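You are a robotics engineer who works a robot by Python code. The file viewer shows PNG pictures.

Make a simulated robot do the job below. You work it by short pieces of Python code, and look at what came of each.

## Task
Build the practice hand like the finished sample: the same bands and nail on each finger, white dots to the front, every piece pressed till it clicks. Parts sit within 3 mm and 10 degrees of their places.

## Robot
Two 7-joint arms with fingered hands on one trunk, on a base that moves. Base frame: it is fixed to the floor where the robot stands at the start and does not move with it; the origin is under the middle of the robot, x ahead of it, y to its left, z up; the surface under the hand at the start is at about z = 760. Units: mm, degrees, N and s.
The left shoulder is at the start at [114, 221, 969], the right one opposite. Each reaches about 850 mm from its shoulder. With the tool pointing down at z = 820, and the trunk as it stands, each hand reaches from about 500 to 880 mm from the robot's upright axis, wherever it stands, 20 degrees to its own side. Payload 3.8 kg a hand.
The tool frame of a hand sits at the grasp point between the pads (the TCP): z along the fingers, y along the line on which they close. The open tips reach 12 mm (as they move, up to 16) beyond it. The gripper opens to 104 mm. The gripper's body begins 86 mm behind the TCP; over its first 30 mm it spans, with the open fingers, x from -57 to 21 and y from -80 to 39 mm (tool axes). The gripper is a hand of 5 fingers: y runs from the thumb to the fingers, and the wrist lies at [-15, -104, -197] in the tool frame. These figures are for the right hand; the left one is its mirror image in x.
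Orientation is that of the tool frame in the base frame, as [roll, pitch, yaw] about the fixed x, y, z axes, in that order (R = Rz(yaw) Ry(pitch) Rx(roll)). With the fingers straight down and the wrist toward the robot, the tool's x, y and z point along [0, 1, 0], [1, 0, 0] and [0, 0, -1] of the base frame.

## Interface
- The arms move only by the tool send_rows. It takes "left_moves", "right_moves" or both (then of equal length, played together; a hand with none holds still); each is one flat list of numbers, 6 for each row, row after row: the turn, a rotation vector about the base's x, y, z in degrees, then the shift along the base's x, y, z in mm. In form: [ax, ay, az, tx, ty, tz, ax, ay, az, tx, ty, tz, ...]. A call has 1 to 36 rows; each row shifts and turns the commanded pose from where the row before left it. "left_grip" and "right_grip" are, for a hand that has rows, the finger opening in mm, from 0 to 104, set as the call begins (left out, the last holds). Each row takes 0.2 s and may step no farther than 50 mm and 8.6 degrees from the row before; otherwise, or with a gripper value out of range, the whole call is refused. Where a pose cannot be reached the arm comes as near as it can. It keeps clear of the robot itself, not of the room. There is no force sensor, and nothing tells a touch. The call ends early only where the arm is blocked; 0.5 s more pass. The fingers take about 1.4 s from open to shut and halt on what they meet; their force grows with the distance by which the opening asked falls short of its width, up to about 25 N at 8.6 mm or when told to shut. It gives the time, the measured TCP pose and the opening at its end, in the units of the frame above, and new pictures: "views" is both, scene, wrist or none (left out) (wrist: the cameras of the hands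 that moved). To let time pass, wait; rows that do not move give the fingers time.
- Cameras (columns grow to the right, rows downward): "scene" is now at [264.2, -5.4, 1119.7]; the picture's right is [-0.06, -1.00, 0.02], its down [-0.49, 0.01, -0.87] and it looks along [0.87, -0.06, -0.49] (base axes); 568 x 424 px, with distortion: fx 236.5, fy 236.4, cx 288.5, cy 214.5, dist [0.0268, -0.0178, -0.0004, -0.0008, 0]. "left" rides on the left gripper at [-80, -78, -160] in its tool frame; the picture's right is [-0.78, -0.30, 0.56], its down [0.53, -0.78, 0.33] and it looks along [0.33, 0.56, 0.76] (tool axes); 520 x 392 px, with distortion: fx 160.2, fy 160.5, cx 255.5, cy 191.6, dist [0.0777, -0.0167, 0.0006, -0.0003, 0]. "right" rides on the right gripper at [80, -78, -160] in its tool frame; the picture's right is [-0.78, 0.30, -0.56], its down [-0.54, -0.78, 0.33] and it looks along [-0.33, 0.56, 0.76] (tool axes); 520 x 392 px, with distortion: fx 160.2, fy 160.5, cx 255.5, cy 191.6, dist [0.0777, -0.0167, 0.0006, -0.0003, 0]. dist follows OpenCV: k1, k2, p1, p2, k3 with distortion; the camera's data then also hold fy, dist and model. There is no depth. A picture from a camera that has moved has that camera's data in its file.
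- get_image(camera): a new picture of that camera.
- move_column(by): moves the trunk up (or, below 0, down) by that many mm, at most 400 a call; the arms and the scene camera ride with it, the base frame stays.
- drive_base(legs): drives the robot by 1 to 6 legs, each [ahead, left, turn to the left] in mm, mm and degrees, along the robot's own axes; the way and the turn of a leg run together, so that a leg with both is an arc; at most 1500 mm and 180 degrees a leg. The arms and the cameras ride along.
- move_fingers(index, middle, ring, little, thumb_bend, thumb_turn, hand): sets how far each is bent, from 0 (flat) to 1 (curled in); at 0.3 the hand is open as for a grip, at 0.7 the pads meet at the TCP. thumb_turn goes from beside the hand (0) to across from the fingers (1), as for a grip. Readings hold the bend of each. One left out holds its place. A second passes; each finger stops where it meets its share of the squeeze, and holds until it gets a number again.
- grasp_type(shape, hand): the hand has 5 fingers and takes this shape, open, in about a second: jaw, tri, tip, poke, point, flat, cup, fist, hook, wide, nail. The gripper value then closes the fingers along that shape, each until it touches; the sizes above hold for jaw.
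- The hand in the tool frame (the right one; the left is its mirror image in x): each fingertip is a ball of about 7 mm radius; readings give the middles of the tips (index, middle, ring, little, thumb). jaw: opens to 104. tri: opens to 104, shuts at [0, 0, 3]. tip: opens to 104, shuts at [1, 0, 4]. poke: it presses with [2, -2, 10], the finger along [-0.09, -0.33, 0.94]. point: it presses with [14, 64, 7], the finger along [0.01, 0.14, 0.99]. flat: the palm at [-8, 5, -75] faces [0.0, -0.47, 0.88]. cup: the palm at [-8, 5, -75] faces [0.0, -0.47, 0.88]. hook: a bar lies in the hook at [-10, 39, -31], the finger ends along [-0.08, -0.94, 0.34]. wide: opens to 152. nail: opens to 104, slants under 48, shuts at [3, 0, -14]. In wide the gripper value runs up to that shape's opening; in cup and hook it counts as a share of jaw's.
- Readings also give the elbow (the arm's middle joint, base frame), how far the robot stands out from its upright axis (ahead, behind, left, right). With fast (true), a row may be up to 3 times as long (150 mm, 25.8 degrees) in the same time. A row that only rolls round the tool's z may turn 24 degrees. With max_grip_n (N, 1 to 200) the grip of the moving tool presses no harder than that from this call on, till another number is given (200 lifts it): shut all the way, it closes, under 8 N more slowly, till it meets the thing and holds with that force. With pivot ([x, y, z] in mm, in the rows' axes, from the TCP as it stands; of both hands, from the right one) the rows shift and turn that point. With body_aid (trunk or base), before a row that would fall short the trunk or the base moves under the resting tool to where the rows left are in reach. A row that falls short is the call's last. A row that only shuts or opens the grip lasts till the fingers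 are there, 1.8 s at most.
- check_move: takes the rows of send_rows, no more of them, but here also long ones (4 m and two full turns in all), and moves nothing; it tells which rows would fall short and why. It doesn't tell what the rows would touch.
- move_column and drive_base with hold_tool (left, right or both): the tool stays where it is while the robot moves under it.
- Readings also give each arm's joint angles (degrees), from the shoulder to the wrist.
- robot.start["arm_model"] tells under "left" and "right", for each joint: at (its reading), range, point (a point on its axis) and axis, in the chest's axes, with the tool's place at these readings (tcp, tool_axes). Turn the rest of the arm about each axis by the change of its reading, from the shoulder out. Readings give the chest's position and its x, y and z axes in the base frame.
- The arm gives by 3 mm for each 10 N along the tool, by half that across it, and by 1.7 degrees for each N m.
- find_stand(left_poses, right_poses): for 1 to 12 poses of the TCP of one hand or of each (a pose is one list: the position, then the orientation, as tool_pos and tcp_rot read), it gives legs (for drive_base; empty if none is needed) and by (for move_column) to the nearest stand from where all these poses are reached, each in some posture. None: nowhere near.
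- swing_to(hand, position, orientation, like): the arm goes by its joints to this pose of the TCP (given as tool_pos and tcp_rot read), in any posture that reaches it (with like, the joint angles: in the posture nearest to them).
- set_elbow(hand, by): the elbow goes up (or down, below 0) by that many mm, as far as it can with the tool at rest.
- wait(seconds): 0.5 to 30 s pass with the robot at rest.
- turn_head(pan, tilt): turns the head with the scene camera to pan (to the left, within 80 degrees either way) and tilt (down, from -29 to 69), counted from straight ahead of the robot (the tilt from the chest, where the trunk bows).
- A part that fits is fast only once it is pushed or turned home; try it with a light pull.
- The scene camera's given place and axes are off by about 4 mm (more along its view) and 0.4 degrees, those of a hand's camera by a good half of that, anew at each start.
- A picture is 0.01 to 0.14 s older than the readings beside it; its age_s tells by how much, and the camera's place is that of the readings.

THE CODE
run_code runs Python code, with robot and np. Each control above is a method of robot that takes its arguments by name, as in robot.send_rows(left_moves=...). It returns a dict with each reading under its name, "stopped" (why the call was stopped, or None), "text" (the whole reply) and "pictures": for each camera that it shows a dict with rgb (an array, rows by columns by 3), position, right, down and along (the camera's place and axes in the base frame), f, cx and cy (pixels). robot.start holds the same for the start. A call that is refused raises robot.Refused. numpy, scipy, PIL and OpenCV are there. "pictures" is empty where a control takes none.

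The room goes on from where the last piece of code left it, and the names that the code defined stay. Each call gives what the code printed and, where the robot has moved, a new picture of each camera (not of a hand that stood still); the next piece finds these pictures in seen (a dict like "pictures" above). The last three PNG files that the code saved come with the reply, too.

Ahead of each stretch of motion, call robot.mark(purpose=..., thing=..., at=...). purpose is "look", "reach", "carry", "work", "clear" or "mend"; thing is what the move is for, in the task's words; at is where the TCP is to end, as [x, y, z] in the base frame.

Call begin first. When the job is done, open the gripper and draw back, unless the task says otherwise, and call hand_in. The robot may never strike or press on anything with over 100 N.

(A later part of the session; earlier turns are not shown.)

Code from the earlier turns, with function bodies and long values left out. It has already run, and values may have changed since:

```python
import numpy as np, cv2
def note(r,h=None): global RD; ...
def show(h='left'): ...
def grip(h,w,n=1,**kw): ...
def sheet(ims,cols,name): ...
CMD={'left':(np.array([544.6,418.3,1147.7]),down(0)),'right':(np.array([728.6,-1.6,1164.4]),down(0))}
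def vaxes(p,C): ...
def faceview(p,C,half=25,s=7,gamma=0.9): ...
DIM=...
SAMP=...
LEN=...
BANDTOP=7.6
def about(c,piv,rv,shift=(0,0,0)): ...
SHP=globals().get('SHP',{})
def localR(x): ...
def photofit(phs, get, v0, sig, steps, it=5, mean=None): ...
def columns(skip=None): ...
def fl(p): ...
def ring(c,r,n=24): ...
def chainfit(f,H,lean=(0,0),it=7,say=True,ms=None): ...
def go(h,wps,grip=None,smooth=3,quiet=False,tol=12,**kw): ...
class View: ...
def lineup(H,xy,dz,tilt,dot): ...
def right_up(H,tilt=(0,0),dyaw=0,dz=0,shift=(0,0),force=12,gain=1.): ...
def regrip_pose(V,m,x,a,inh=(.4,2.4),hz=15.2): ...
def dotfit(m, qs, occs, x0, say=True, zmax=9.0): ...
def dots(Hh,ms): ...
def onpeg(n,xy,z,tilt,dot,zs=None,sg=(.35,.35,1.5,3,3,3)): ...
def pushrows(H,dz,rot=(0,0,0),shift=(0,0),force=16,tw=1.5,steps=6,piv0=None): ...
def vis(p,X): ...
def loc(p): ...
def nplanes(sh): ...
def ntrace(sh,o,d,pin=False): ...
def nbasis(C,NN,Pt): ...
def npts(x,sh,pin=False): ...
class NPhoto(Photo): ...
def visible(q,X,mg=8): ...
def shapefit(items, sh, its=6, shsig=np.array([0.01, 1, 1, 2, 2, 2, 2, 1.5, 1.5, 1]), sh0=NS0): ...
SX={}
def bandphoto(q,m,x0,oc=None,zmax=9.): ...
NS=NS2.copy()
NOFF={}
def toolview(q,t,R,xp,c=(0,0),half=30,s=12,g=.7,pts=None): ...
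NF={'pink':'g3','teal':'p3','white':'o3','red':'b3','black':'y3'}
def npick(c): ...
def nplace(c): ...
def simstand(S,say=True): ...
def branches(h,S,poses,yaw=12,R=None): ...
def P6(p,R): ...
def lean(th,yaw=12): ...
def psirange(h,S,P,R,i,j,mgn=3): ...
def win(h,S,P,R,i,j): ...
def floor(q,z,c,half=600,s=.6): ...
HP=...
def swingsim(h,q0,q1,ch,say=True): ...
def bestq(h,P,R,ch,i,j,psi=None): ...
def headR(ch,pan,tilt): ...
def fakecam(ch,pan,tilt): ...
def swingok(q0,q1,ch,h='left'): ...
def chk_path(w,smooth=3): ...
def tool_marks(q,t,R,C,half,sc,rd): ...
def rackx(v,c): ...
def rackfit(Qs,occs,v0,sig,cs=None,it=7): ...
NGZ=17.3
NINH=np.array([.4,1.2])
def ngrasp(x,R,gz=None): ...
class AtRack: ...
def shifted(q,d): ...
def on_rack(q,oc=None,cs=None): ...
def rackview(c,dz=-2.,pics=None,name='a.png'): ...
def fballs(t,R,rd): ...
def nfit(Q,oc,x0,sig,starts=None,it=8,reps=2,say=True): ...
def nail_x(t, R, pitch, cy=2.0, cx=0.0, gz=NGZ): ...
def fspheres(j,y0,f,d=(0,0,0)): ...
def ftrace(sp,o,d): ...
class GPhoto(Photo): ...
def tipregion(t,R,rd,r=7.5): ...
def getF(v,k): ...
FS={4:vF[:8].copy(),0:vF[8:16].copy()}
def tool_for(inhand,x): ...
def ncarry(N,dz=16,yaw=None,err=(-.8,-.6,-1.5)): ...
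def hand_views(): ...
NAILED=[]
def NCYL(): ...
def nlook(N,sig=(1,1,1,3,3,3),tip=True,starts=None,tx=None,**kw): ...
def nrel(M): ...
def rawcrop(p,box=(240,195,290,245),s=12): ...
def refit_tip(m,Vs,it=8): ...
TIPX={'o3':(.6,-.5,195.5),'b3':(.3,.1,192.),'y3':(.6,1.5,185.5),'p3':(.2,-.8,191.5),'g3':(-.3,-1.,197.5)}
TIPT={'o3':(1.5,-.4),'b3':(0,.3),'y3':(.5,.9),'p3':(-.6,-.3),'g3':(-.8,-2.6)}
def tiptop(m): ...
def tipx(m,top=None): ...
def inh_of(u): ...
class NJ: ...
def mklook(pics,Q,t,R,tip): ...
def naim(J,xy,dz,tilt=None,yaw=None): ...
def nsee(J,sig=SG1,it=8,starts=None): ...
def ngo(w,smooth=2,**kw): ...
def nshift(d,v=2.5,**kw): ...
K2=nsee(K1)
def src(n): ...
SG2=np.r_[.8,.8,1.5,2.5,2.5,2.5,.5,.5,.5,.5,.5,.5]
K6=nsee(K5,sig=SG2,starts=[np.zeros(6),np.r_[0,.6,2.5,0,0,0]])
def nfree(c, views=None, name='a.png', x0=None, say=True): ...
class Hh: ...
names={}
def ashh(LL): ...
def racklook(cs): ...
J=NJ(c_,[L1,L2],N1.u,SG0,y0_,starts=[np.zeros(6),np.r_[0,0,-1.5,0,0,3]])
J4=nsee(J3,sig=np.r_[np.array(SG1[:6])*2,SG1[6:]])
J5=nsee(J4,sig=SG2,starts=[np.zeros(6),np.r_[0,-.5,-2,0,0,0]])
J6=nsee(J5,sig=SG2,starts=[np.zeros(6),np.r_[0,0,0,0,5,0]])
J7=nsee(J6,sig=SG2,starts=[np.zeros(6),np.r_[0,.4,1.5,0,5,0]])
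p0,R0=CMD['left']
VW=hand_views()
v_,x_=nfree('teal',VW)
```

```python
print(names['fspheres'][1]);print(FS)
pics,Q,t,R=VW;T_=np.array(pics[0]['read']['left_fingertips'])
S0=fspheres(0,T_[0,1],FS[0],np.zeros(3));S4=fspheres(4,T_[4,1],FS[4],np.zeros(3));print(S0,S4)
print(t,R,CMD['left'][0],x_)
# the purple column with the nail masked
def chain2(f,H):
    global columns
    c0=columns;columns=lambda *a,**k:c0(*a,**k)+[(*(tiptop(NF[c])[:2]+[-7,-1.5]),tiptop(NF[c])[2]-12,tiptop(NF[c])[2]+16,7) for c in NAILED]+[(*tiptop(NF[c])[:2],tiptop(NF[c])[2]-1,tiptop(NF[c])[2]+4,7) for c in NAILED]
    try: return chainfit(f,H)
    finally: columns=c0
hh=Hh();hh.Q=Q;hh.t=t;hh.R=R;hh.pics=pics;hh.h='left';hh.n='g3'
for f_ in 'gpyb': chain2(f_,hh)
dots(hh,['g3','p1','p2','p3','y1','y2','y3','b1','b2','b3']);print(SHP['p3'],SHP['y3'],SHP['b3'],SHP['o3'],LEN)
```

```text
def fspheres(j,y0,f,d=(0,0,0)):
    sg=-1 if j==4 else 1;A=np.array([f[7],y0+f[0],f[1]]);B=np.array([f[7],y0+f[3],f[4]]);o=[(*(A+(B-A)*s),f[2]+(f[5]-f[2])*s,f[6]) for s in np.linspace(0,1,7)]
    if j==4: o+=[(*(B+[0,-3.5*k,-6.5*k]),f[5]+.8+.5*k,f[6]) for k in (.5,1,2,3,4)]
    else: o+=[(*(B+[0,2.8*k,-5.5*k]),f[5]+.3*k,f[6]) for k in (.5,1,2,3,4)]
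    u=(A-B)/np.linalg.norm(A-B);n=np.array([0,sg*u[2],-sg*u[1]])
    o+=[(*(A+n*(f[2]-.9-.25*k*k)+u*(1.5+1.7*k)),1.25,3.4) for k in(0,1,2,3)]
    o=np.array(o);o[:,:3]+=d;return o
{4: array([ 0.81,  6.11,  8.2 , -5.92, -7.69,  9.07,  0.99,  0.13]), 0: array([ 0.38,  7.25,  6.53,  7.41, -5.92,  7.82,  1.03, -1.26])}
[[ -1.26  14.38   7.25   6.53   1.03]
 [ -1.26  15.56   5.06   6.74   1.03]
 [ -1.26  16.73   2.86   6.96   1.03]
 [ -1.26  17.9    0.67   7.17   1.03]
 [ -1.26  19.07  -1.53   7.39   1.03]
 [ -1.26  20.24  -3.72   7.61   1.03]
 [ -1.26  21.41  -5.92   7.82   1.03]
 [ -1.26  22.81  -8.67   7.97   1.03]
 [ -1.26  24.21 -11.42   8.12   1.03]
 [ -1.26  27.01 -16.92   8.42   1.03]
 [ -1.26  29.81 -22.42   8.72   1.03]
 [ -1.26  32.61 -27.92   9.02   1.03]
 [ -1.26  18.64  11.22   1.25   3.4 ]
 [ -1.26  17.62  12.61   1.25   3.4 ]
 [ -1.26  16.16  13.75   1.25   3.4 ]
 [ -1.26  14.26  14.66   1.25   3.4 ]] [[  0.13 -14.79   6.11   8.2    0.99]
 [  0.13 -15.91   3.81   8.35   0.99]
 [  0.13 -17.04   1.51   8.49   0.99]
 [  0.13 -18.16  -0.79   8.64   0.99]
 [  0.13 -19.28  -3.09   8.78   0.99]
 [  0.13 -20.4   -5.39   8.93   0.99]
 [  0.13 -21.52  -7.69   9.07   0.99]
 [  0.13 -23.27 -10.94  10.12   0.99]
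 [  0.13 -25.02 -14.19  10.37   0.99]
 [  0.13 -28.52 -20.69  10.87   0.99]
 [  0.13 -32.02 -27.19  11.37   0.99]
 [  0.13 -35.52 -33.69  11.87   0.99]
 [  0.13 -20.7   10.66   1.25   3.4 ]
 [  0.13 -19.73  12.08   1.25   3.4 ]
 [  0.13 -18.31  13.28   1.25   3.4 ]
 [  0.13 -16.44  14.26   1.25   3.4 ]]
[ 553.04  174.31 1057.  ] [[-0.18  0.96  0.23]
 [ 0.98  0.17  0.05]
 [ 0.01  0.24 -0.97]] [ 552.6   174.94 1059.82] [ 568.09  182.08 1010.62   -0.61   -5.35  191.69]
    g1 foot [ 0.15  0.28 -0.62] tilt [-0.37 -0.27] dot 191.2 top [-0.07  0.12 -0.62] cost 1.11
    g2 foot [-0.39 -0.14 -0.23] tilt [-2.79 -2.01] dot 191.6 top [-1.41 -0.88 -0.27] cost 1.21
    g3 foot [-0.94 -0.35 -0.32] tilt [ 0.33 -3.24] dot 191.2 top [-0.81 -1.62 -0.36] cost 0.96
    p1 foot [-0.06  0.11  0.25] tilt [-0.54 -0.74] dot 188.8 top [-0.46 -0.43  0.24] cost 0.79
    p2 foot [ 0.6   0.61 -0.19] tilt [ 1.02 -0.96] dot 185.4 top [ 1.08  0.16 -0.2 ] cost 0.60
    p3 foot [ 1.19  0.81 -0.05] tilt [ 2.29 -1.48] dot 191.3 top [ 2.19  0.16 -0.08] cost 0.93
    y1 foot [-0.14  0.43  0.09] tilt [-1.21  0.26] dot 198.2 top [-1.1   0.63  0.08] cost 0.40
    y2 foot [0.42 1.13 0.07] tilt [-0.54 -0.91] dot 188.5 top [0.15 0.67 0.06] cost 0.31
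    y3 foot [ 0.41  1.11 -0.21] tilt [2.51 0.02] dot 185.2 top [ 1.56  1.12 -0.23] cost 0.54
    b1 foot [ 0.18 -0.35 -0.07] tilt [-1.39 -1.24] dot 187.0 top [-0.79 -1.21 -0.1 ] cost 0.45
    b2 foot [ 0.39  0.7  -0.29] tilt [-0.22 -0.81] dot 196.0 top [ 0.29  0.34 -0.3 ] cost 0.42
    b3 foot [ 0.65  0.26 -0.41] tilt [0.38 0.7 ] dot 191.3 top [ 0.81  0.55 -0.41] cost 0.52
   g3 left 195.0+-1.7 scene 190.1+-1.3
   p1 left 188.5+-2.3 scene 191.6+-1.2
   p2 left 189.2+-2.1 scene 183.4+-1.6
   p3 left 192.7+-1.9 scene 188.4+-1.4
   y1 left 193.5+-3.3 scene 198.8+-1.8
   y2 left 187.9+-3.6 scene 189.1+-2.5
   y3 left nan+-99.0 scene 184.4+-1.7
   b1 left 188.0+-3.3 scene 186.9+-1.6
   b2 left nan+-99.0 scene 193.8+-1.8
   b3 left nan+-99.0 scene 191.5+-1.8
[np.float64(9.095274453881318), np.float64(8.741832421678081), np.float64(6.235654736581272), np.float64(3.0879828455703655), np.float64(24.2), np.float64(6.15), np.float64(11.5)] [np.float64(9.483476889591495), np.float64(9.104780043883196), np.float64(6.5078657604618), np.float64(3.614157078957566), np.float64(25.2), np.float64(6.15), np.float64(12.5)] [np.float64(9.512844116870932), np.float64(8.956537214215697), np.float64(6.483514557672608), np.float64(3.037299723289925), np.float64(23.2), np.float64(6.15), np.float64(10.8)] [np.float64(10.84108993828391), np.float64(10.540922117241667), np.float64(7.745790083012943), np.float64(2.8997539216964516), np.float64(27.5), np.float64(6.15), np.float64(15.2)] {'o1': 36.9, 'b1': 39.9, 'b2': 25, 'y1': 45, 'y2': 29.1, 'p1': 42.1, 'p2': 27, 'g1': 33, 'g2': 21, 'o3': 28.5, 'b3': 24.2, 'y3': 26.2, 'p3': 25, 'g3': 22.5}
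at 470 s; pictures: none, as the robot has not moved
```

```python
print(SAMP);print('SX',SX);print('NOFF',NOFF);print('HP',HP if np.size(HP)<30 else type(HP));print('BANDTOP',BANDTOP);print(DIM)
qs=VW[1][1]
```

```text
[[ 767.     64.64  932.  ]
 [ 767.     64.64  907.  ]
 [ 767.     64.64  882.  ]
 [ 767.     64.64  857.  ]
 [ 767.     64.64  832.  ]
 [ 767.     64.64  807.  ]
 [ 773.2    34.26 1016.  ]
 [ 773.2    34.26  991.  ]
 [ 773.2    34.26  966.  ]
 [ 773.2    34.26  941.  ]
 [ 773.2    34.26  916.  ]
 [ 773.2    34.26  891.  ]
 [ 773.2    34.26  866.  ]
 [ 773.2    34.26  841.  ]
 [ 773.2    34.26  816.  ]
 [ 778.2     9.76 1032.  ]
 [ 778.2     9.76 1007.  ]
 [ 778.2     9.76  982.  ]
 [ 778.2     9.76  957.  ]
 [ 778.2     9.76  932.  ]
 [ 778.2     9.76  907.  ]
 [ 778.2     9.76  882.  ]
 [ 778.2     9.76  857.  ]
 [ 778.2     9.76  832.  ]
 [ 778.2     9.76  807.  ]
 [ 783.    -13.76 1022.  ]
 [ 783.    -13.76  997.  ]
 [ 783.    -13.76  972.  ]
 [ 783.    -13.76  947.  ]
 [ 783.    -13.76  922.  ]
 [ 783.    -13.76  897.  ]
 [ 783.    -13.76  872.  ]
 [ 783.    -13.76  847.  ]
 [ 783.    -13.76  822.  ]
 [ 788.    -38.26  996.  ]
 [ 788.    -38.26  971.  ]
 [ 788.    -38.26  946.  ]
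 [ 788.    -38.26  921.  ]
 [ 788.    -38.26  896.  ]
 [ 788.    -38.26  871.  ]
 [ 788.    -38.26  846.  ]
 [ 788.    -38.26  821.  ]]
SX {'b3': array([767.1 ,  31.51, 984.45]), 'y3': array([771.31,   7.57, 998.93]), 'p3': array([778.8 , -17.25, 989.05]), 'g3': array([783.14, -41.42, 965.39])}
NOFF {'o3': array([ 0.14,  0.22, -0.17]), 'b3': array([-0.15,  0.36, -0.66]), 'y3': array([-1.66,  0.81, -1.34]), 'p3': array([ 0.17,  0.03, -0.29]), 'g3': array([ 0.53, -0.03,  0.31])}
HP <class 'numpy.ndarray'>
BANDTOP 7.6
{'o1': [np.float64(11.367947861613077), np.float64(9.946204922233237), np.float64(36.536892358381536)], 'o3': [np.float64(10.595881559900384), np.float64(0.0), np.float64(27.977950171040717)], 'b1': [np.float64(10.533051215732652), np.float64(9.127973953000819), np.float64(39.476301699821484)], 'b2': [np.float64(9.95616070921077), np.float64(8.607007973843059), np.float64(24.648551922571322)], 'b3': [np.float64(9.40492329059811), np.float64(0.0), np.float64(24.092321050932785)], 'y1': [np.float64(10.589826190188255), np.float64(9.359697767196295), np.float64(44.57521435755017)], 'y2': [np.float64(10.080103928219847), np.float64(8.837983420176666), np.float64(28.71508771056792)], 'y3': [np.float64(9.427946699502318), np.float64(0.0), np.float64(26.073918293149635)], 'p1': [np.float64(10.293457078163533), np.float64(8.883881334602046), np.float64(41.80904800437971)], 'p2': [np.float64(9.62824923790568), np.float64(8.420751086708641), np.float64(26.587888972480336)], 'p3': [np.float64(9.022678473331265), np.float64(0.0), np.float64(24.724102032737036)], 'g1': [np.float64(9.760723015720464), np.float64(8.276165650222795), np.float64(32.607954020860774)], 'g2': [np.float64(9.111403831116045), np.float64(7.8210496923129496), np.float64(20.62605618992092)], 'g3': [np.float64(8.534483087061433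), np.float64(0.0), np.float64(22.206034294087377)]}
at 470 s; pictures: none, as the robot has not moved
```

```python
LOOKS=[K2.looks[-1],K6.looks[-1],J.looks[-1],J4.looks[-1],J7.looks[-1],mklook(*VW,True)]
def sampfit(m,looks,cams=('scene',)):
    top0=SX[m]+[0,0,SHP[m][4]];x0=np.r_[top0,0,0,191.5];P=np.vstack([npts(x0,NS,True),npts(x0,NS,True)+[0,0,1.5]]+[ring(SX[m]+[0,0,z],SHP[m][0]*k,16) for z,k in((0,1),(LEN[m],.75))]);out=[]
    for L in looks:
        T_=np.array(L['pics'][0]['read']['left_fingertips']);fs=[fspheres(4,T_[4,1],FS[4]),fspheres(0,T_[0,1],FS[0])]
        for q in L['Q']:
            if q['cam'] not in cams: continue
            ph=GPhoto(q,P,L['t'],L['R']);ph.wt=np.ones(ph.m.sum());d,r_,u_,D=vaxes(q,top0)
            def get(v,k):
                tp=top0+v[0]*r_+v[1]*u_;return np.r_[tp+[0,0,v[2]],0,0,191.5],fs,(m,np.r_[tp-[0,0,SHP[m][4]],0,0,191.5])
            v,sd,cs=photofit([ph],get,np.zeros(3),(2,2,2),(.5,.5,.5),12);out.append(np.r_[v,sd[2],cs/ph.m.sum()])
    return np.array(out),ph,get(v,0)
for m_ in ['g3','p3','y3','b3']:
    o_,ph_,g__=sampfit(m_,LOOKS,('scene','left'));print(m_,'dz left',o_[0::2,2],'scene',o_[1::2,2],'sd',o_[-2:,3],'means',o_[0::2,2].mean().round(2),o_[1::2,2].mean().round(2))
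sheet([faceview(VW[1][1],SX['p3']+[0,0,15],48,8,.7),faceview(VW[1][1],tiptop('p3')+[0,0,-9],48,8,.7)],2,'a.png')
```

```text
g3 dz left [2.34 0.75 0.53 0.43 0.47 0.3 ] scene [0.68 0.73 0.67 0.63 0.53 0.43] sd [0.16 0.25] means 0.8 0.61
p3 dz left [0.66 0.55 0.63 0.44 0.17 0.74] scene [0.78 0.55 0.43 0.62 0.57 0.63] sd [0.15 0.21] means 0.53 0.6
y3 dz left [ 0.29 -0.22 -0.07  0.2   0.4  -0.04] scene [-0.35 -0.18  0.13  0.16  0.34  0.35] sd [0.24 0.26] means 0.09 0.08
b3 dz left [0.71 1.01 0.64 0.81 0.69 0.31] scene [0.61 0.66 0.48 0.88 0.74 0.67] sd [0.19 0.21] means 0.69 0.67
at 470 s; pictures: a.png
```

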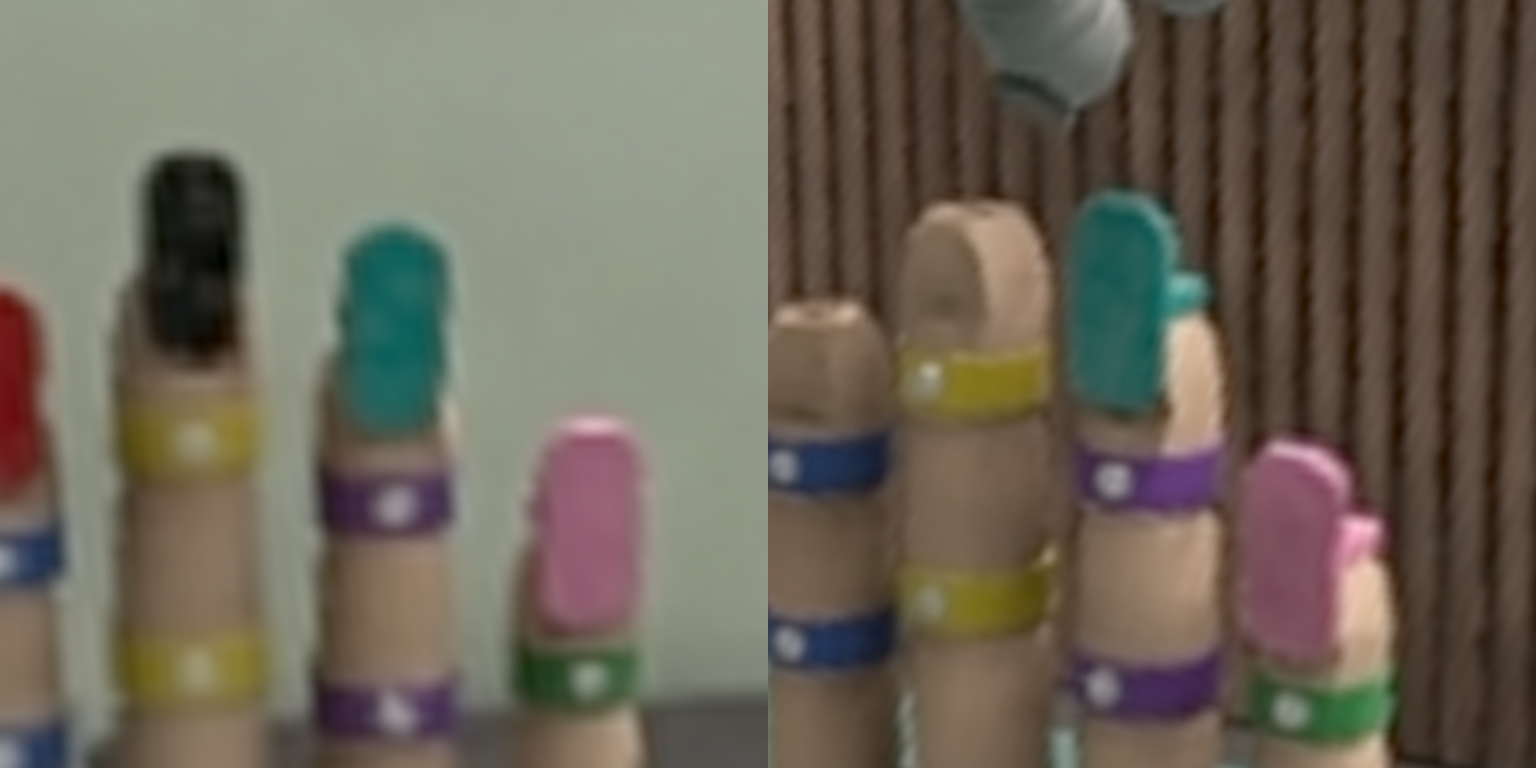

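```python
pJ,RJ=J7.cmd;p1=pJ+RJ@np.array([2.4,0,0])+[0,0,-.2];print(pJ,p1)
robot.mark(purpose="mend",thing="teal nail",at=fl(p1))
go('left',[(p1+[-.5,0,15],RJ,9),(p1,RJ,5)],smooth=2)
VW2=hand_views();pics,Q,t,R=VW2;print('nail origin in the tool frame',R.T@(x_[:3]-t))
sheet([faceview(q_,x_[:3]+[-5,-1,2],24,16,.65) for q_ in Q],2,'a.png')
```

```text
[ 558.6   180.94 1029.82] [ 558.17  183.3  1029.65]
left t 471.6 pos [ 557.7  182.8 1028.7] yaw 10.4 err [-0.47 -0.5  -0.95] rot [-0.06  0.01  0.05] open 16.0 stopped None
   q [138.2, 59.8, -72.8, 120.5, 76.6, -92.7, 58.4] elbow [246.1, 408.4, 1040.3] chest [140.5, -75.7, 975.1]
   tips [[-0.7, 14.0, 3.9], [8.8, -2.9, -47.0], [24.0, -6.2, -56.5], [36.3, -8.8, -61.9], [-0.4, -15.6, 2.9]] [0.64, 0.93, 0.95, 0.96, 0.64, 1.0]
   tool-cmd [-0.29 -0.87 -4.04] tool-reading [ 0.18 -0.37 -3.1 ]
nail origin in the tool frame [-2.35  6.14 16.9 ]
at 472 s; pictures: scene, left, a.png
```

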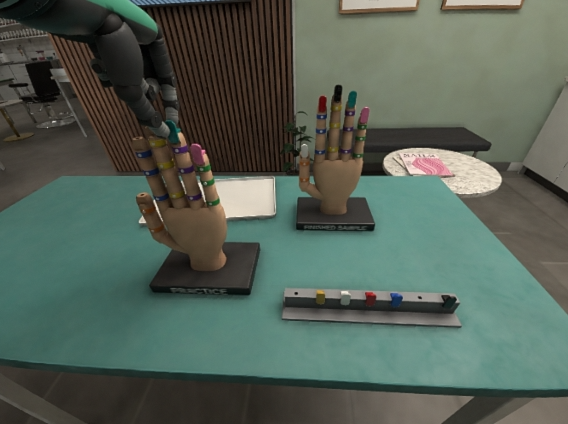

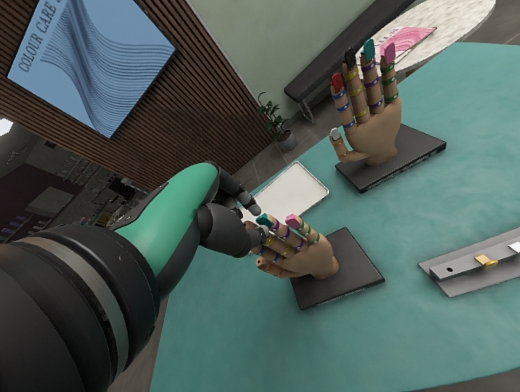

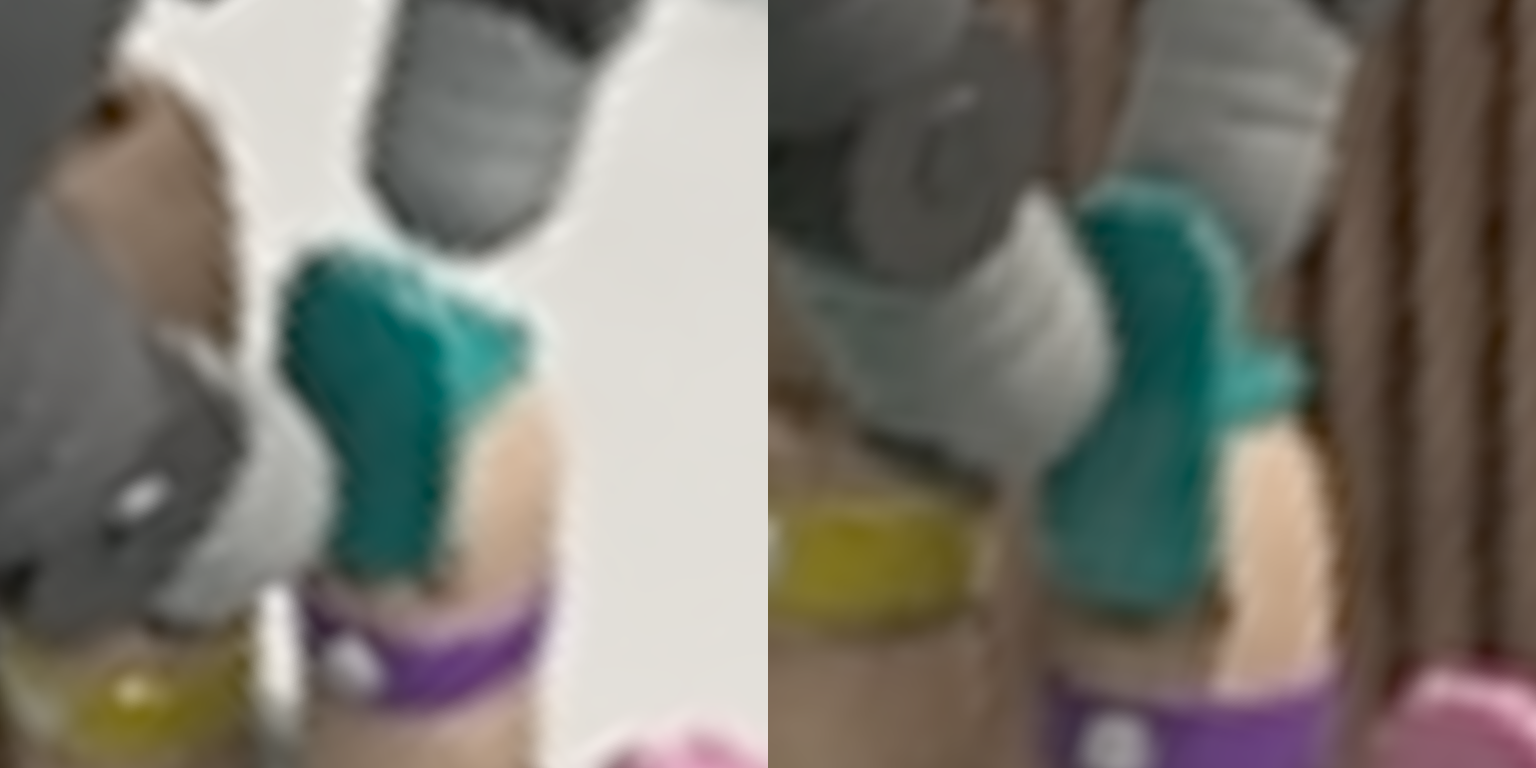

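```python
p0,R0=CMD['left'];d_=np.array([0,0,1.0])
r=robot.send_rows(left_moves=[0,0,0,*d_],left_grip=0.,max_grip_n=8);CMD['left']=(p0+d_,R0);note(r,'left');show()
robot.mark(purpose="work",thing="teal nail",at=fl(p1))
c0=CMD['left'];piv=c0[0]+x_[:3]-t-d_
ax_=localR(np.r_[0,0,0,0,0,191.5])[:,0]   # the front direction
rot_=3.0*ax_;print('top moves by',np.cross(np.radians(rot_),[0,0,10]))
w_=[about(c0,piv,rot_*f,(0,0.5*f,-7.5*f)) for f in (.5,1.)]
go('left',[(p,R_,1.5) for p,R_ in w_],smooth=1)
J8=nsee(J7,sig=SG2,starts=[np.r_[-2.3,0,-1,0,0,0],np.r_[-2.3,0,-1,0,3,0]]);J8.pic(plain=True)
```

```text
left t 473.1 pos [ 558.9  182.  1028.7] yaw 10.4 err [ 0.73 -1.3  -1.95] rot [-0.06  0.01  0.05] open 2.4 stopped None
   q [138.2, 59.6, -72.9, 120.3, 76.6, -92.7, 58.3] elbow [246.2, 408.6, 1043.1] chest [140.6, -75.6, 975.1]
   tips [[-1.4, 6.0, 4.3], [9.6, -3.6, -51.7], [25.6, -6.8, -60.4], [35.6, -8.5, -64.8], [0.2, -8.5, 1.5]] [0.7, 0.96, 0.98, 0.99, 0.68, 1.0]
top moves by [-0.1   0.51  0.  ]
left t 474.8 pos [ 556.5  184.  1027. ] yaw 11.2 err [-1.5  -0.62  4.  ] rot [ 0.2  -0.29  0.17] open 1.3 stopped None
   q [138.6, 61.8, -73.7, 121.3, 77.5, -90.1, 59.8] elbow [237.0, 412.3, 1037.3] chest [140.8, -76.1, 973.9]
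   tips [[-1.4, 6.0, 4.3], [9.7, -2.5, -57.8], [25.3, -3.6, -66.3], [37.3, -6.4, -69.5], [0.2, -8.5, 1.5]] [0.7, 1.0, 1.0, 1.0, 0.69, 1.0]
   tool-cmd [-1.26 -1.48  2.07] tool-reading [ 0.24 -0.87 -1.93]
       [-2.13  6.   16.98  9.73 -5.52  1.72] 2152
       [-2.    6.13 17.18 10.2  -4.98  1.82] 2155
teal in hand [-2.13  6.   16.98] pitch roll yaw [ 9.73 -5.52  1.72] sd [0.1  0.11 0.14 0.41 0.61 0.52] fingers [-0.79  0.03 -1.72 -0.11  2.19 -1.11] shift [-0.63  0.03  0.01] cost 1.10
    top off [ 0.52  0.88 -0.1 ] | PIN END against hole [-0.23  0.84] origin [-0.61  0.4 ] dz 1.1 tilt [-3.67 -4.15] yaw 192.5
at 475 s; pictures: scene, left, a.png
```

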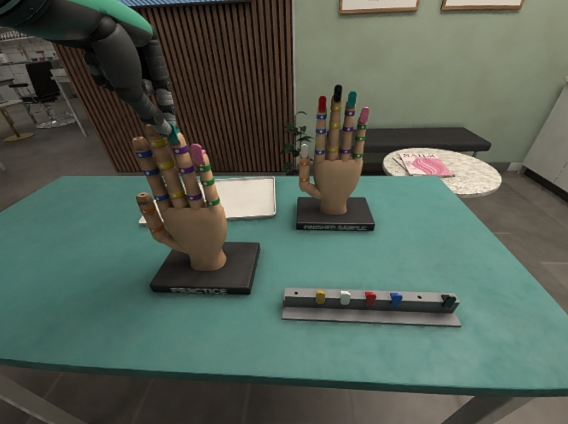

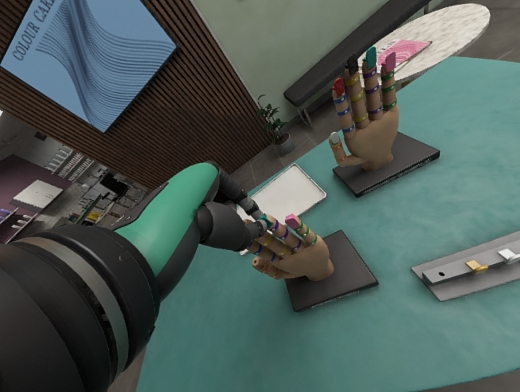

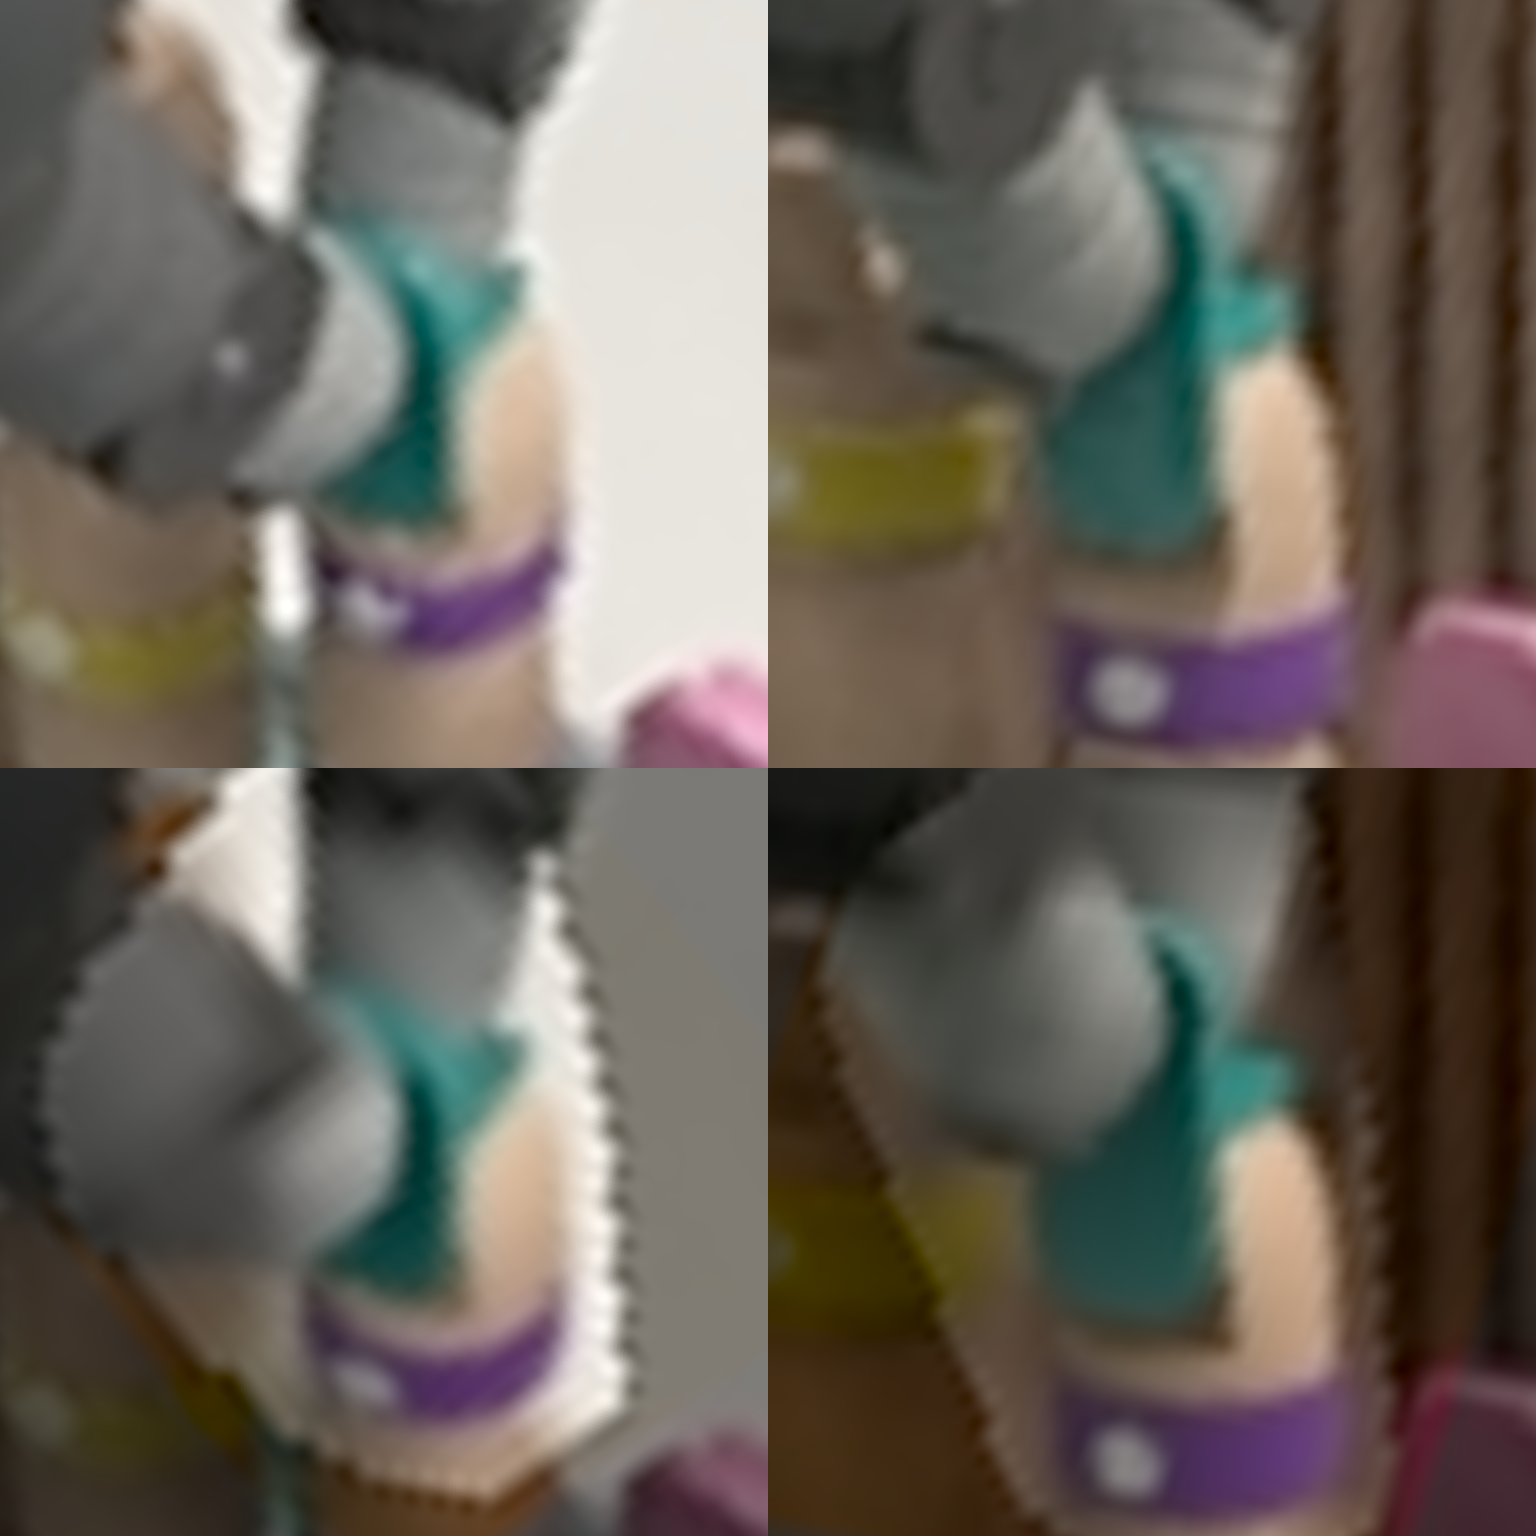

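```python
nshift([0.9,0.2,-2.4],v=1.2)
J9=nsee(J8,sig=SG2);J9.pic(plain=True)
```

```text
left t 475.6 pos [ 558.2  184.6 1027.7] yaw 11.2 err [-0.7  -0.22  7.1 ] rot [-0.08 -0.44  0.17] open 1.3 stopped None
   q [138.4, 61.9, -73.7, 121.3, 77.3, -89.7, 59.9] elbow [235.1, 412.8, 1037.2] chest [140.4, -76.3, 974.0]
   tips [[-1.4, 6.0, 4.3], [9.7, -2.5, -57.8], [25.3, -3.6, -66.3], [37.3, -6.4, -69.5], [0.2, -8.5, 1.5]] [0.7, 1.0, 1.0, 1.0, 0.69, 1.0]
   tool-cmd [-1.54 -1.6   4.42] tool-reading [-0.84 -1.39 -2.68]
teal in hand [-1.9   6.06 17.2 ] pitch roll yaw [11.83 -5.61  0.68] sd [0.11 0.1  0.15 0.42 0.59 0.67] fingers [-0.71  0.12 -1.64 -0.29  2.04 -1.74] shift [-0.48  0.05 -0.28] cost 1.06
    top off [0.91 0.91 0.14] | PIN END against hole [-0.05  1.01] origin [-0.25  0.63] dz 0.6 tilt [-1.84 -3.62] yaw 191.4
at 476 s; pictures: scene, a.png
```

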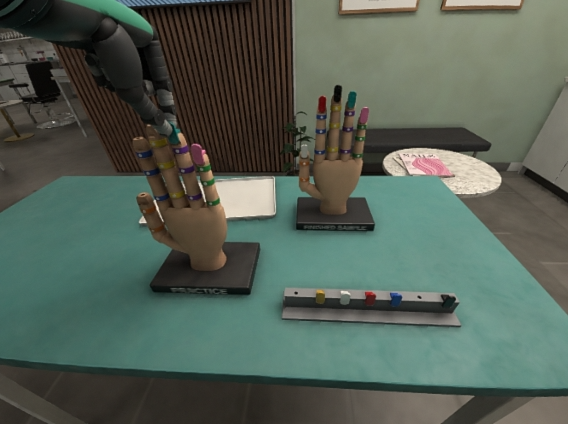

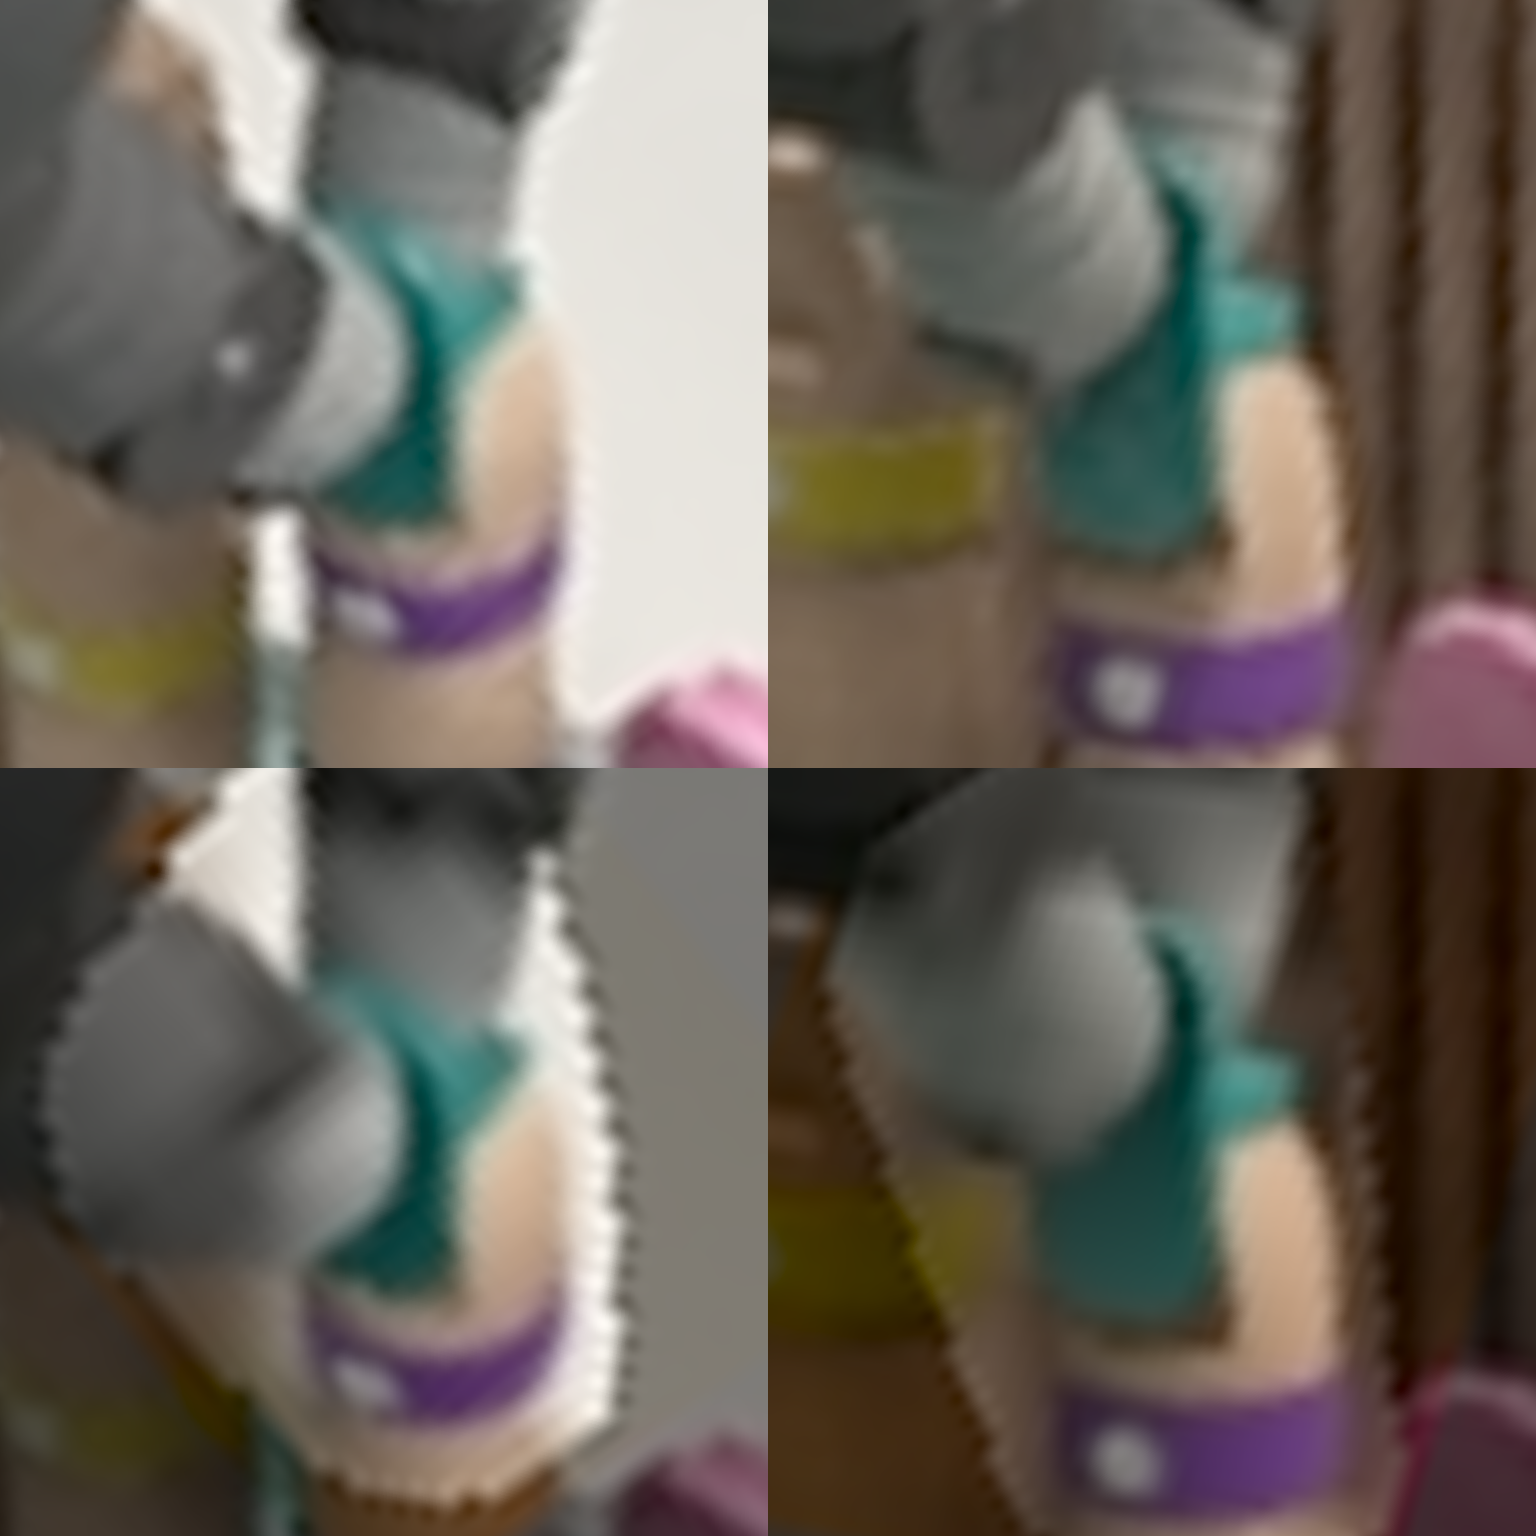

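```python
nshift([-0.5,-1.2,6.8],v=3.4)
p0,R0=CMD['left']
robot.mark(purpose="clear",thing="teal nail",at=fl(p0+[-10,-12,32]))
grip('left',14)
go('left',[(p0+[-1,0,14],R0,7),(p0+[-10,-12,32],R0,13)],smooth=2)
VW=hand_views();v_,x_=nfree('teal',VW)
hh=Hh();hh.pics,hh.Q,hh.t,hh.R=VW;hh.h='left';hh.n='g3'
for f_ in 'py': chain2(f_,hh)
```

```text
left t 476.6 pos [ 558.   183.4 1029. ] yaw 11.2 err [-0.4  -0.22  1.6 ] rot [0.03 0.08 0.15] open 1.2 stopped None
   q [138.6, 61.4, -73.5, 120.8, 77.8, -90.4, 59.7] elbow [236.7, 415.4, 1038.8] chest [141.3, -75.8, 974.8]
   tips [[-1.4, 6.0, 4.3], [9.7, -2.5, -57.8], [25.3, -3.6, -66.3], [37.3, -6.4, -69.5], [0.2, -8.5, 1.5]] [0.7, 1.0, 1.0, 1.0, 0.69, 1.0]
left t 478.1 pos [ 557.7  183.7 1027.8] yaw 11.2 err [-0.7   0.08  0.4 ] rot [ 0.04 -0.01  0.15] open 14.8 stopped None
   q [138.5, 61.5, -73.5, 120.9, 77.8, -90.3, 59.7] elbow [236.7, 415.4, 1038.8] chest [141.5, -75.7, 974.9]
   tips [[-0.4, 14.0, 4.0], [8.5, -3.8, -48.3], [24.9, -7.9, -57.5], [36.5, -8.1, -63.2], [0.1, -15.5, 2.6]] [0.63, 0.94, 0.96, 0.97, 0.64, 1.0]
left t 479.6 pos [ 549.   169.  1057.7] yaw 11.3 err [ 0.6  -2.62 -1.7 ] rot [ 0.04 -0.01  0.25] open 14.8 stopped None
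   q [141.3, 57.7, -71.1, 117.9, 80.4, -94.6, 60.0] elbow [245.9, 402.0, 1054.4] chest [141.5, -75.7, 974.9]
   tips [[-0.4, 14.0, 4.0], [7.9, -4.0, -47.0], [25.2, -7.3, -56.1], [36.7, -7.8, -61.7], [0.1, -15.5, 2.6]] [0.63, 0.93, 0.95, 0.96, 0.64, 1.0]
   tool-cmd [-0.32 -1.59 -3.22] tool-reading [-0.92  1.02 -1.52]
teal origin against the top [-0.98 -0.3   1.62] tilt [-0.44 -2.02] yaw 190.4 sd [0.13 0.13 0.13 0.36 0.52 0.58] top off [ 1.23  1.32 -0.5 ] cost 1.08
    p1 foot [ 0.14  0.37 -0.1 ] tilt [ 0.35 -0.36] dot 187.4 top [ 0.39  0.11 -0.1 ] cost 0.84
    p2 foot [1.12 0.53 0.04] tilt [-1.21 -1.35] dot 183.8 top [ 0.55 -0.1   0.03] cost 0.63
    p3 foot [ 1.5   0.55 -0.07] tilt [-0.92 -0.95] dot 188.8 top [ 1.1   0.14 -0.08] cost 0.93
    y1 foot [ 0.05  0.59 -0.03] tilt [-1.22  0.07] dot 196.8 top [-0.92  0.64 -0.04] cost 0.42
    y2 foot [0.05 1.07 0.08] tilt [0.51 0.14] dot 189.4 top [0.31 1.14 0.08] cost 0.30
    y3 foot [ 0.11  0.52 -0.1 ] tilt [2.51 0.93] dot 184.2 top [ 1.26  0.94 -0.13] cost 0.80
at 480 s; pictures: scene, left, a.png
```

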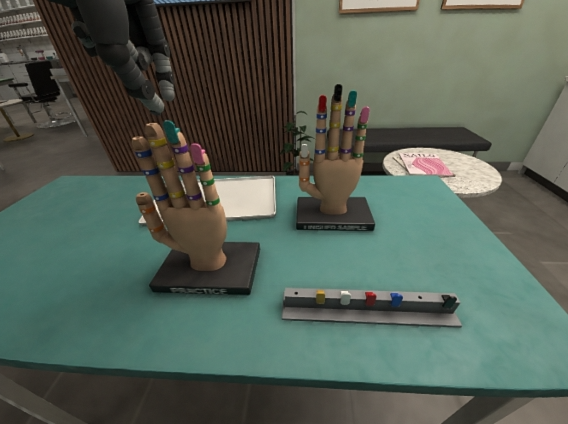

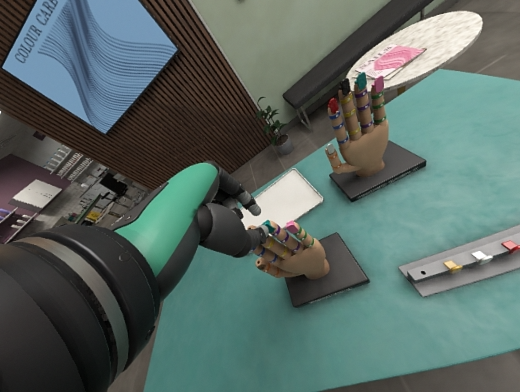

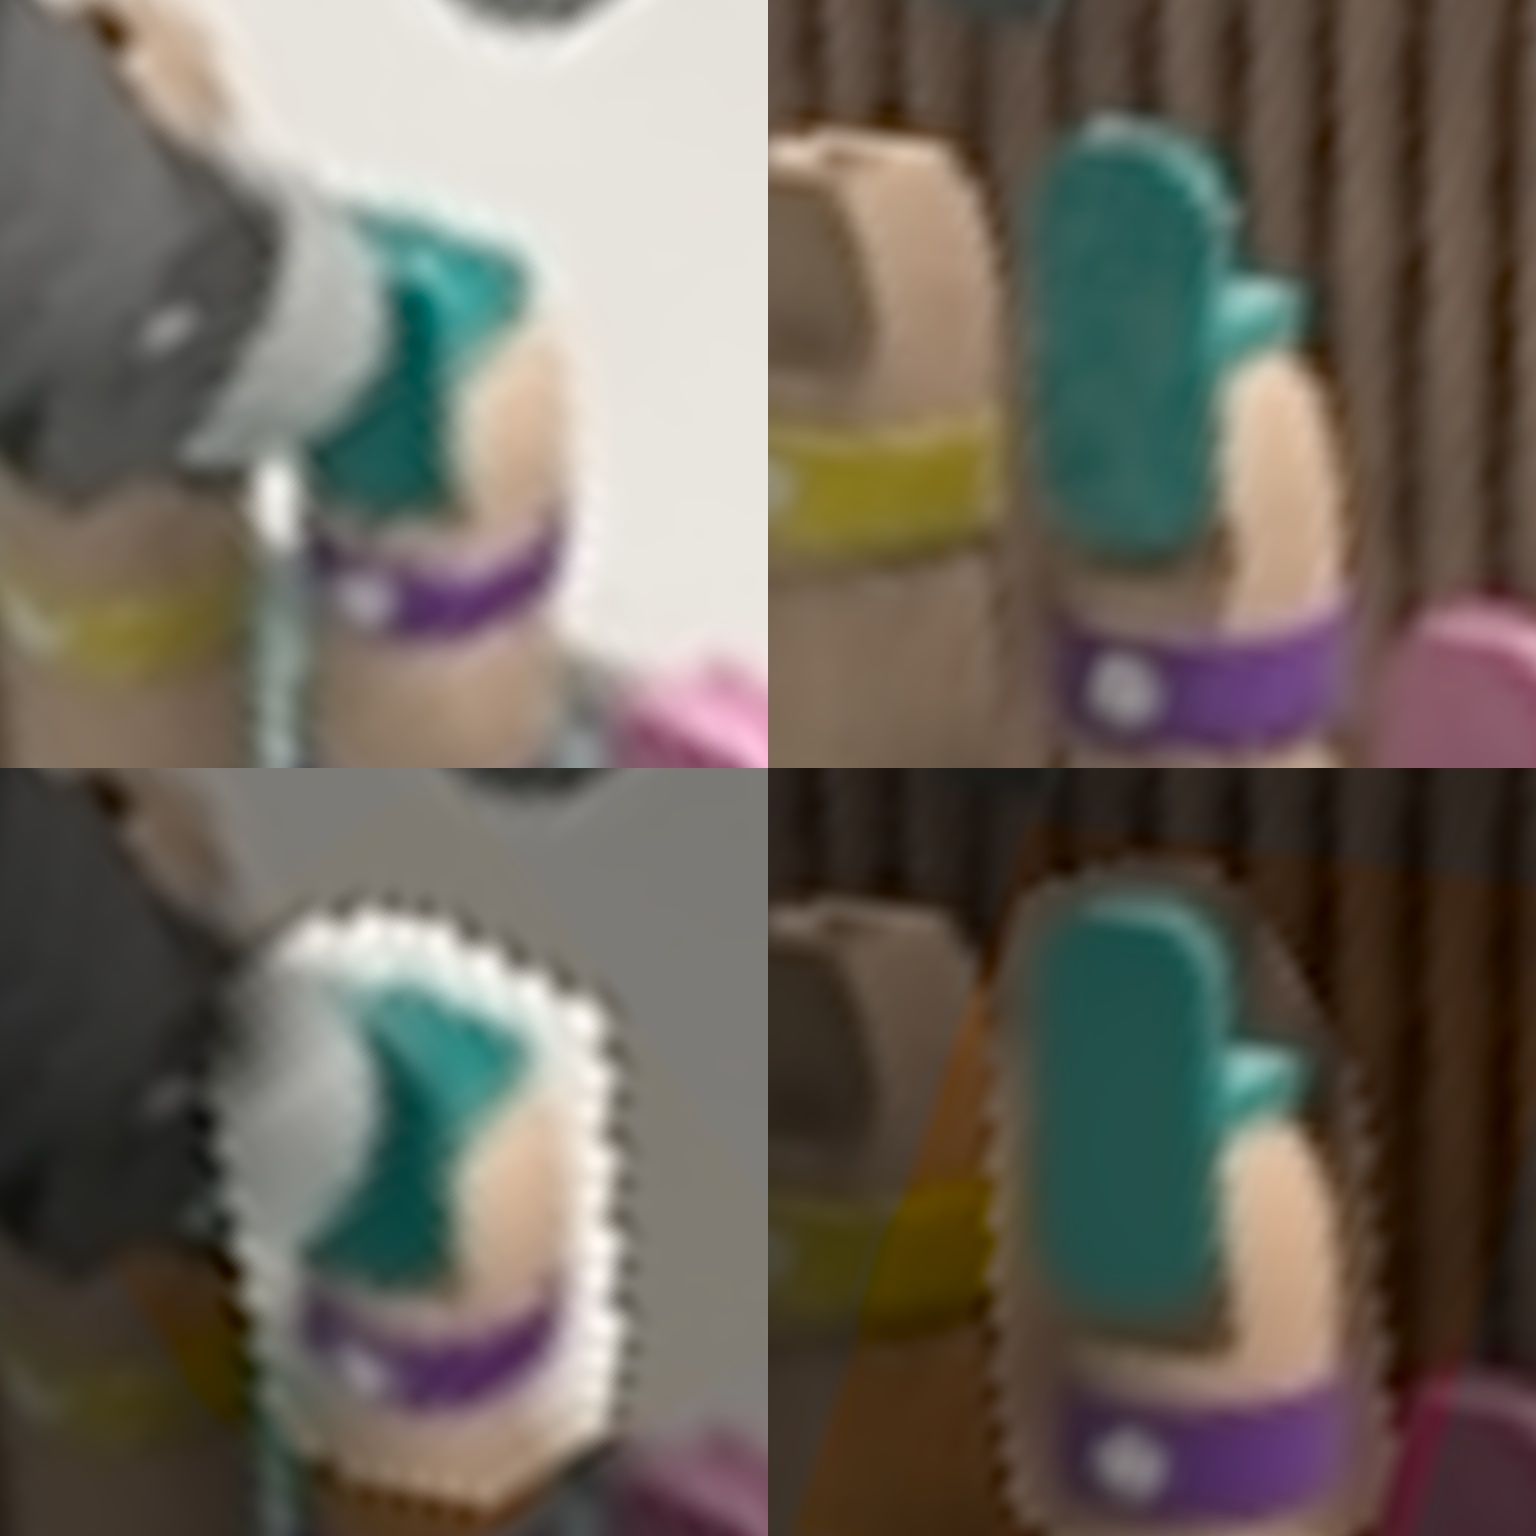

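```python
TIPX['p3']=(0.9,0.2,190.);TIPT['p3']=(-0.3,-1.0)
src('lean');print(names.get('lean'));print(names['turn_wps'][1]);print(names['plan'][1]);print(NINH,NGZ)
print(lean(6))
```

```text
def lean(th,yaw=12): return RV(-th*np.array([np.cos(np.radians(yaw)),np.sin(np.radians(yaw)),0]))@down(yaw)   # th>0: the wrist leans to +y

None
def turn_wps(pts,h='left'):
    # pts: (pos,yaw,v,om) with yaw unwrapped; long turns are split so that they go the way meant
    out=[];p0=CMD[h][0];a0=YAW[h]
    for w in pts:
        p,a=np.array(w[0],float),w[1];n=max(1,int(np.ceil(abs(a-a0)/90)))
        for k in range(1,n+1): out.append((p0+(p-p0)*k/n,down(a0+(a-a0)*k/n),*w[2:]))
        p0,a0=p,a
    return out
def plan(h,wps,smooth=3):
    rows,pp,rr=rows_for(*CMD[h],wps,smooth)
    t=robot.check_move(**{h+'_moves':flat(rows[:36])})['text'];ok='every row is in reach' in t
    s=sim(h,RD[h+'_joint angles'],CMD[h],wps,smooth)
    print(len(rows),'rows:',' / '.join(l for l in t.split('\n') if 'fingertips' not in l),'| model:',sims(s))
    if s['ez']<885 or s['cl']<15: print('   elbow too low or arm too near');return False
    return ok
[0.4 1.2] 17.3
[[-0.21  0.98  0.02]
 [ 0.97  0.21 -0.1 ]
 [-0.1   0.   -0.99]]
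at 480 s; pictures: none, as the robot has not moved
```

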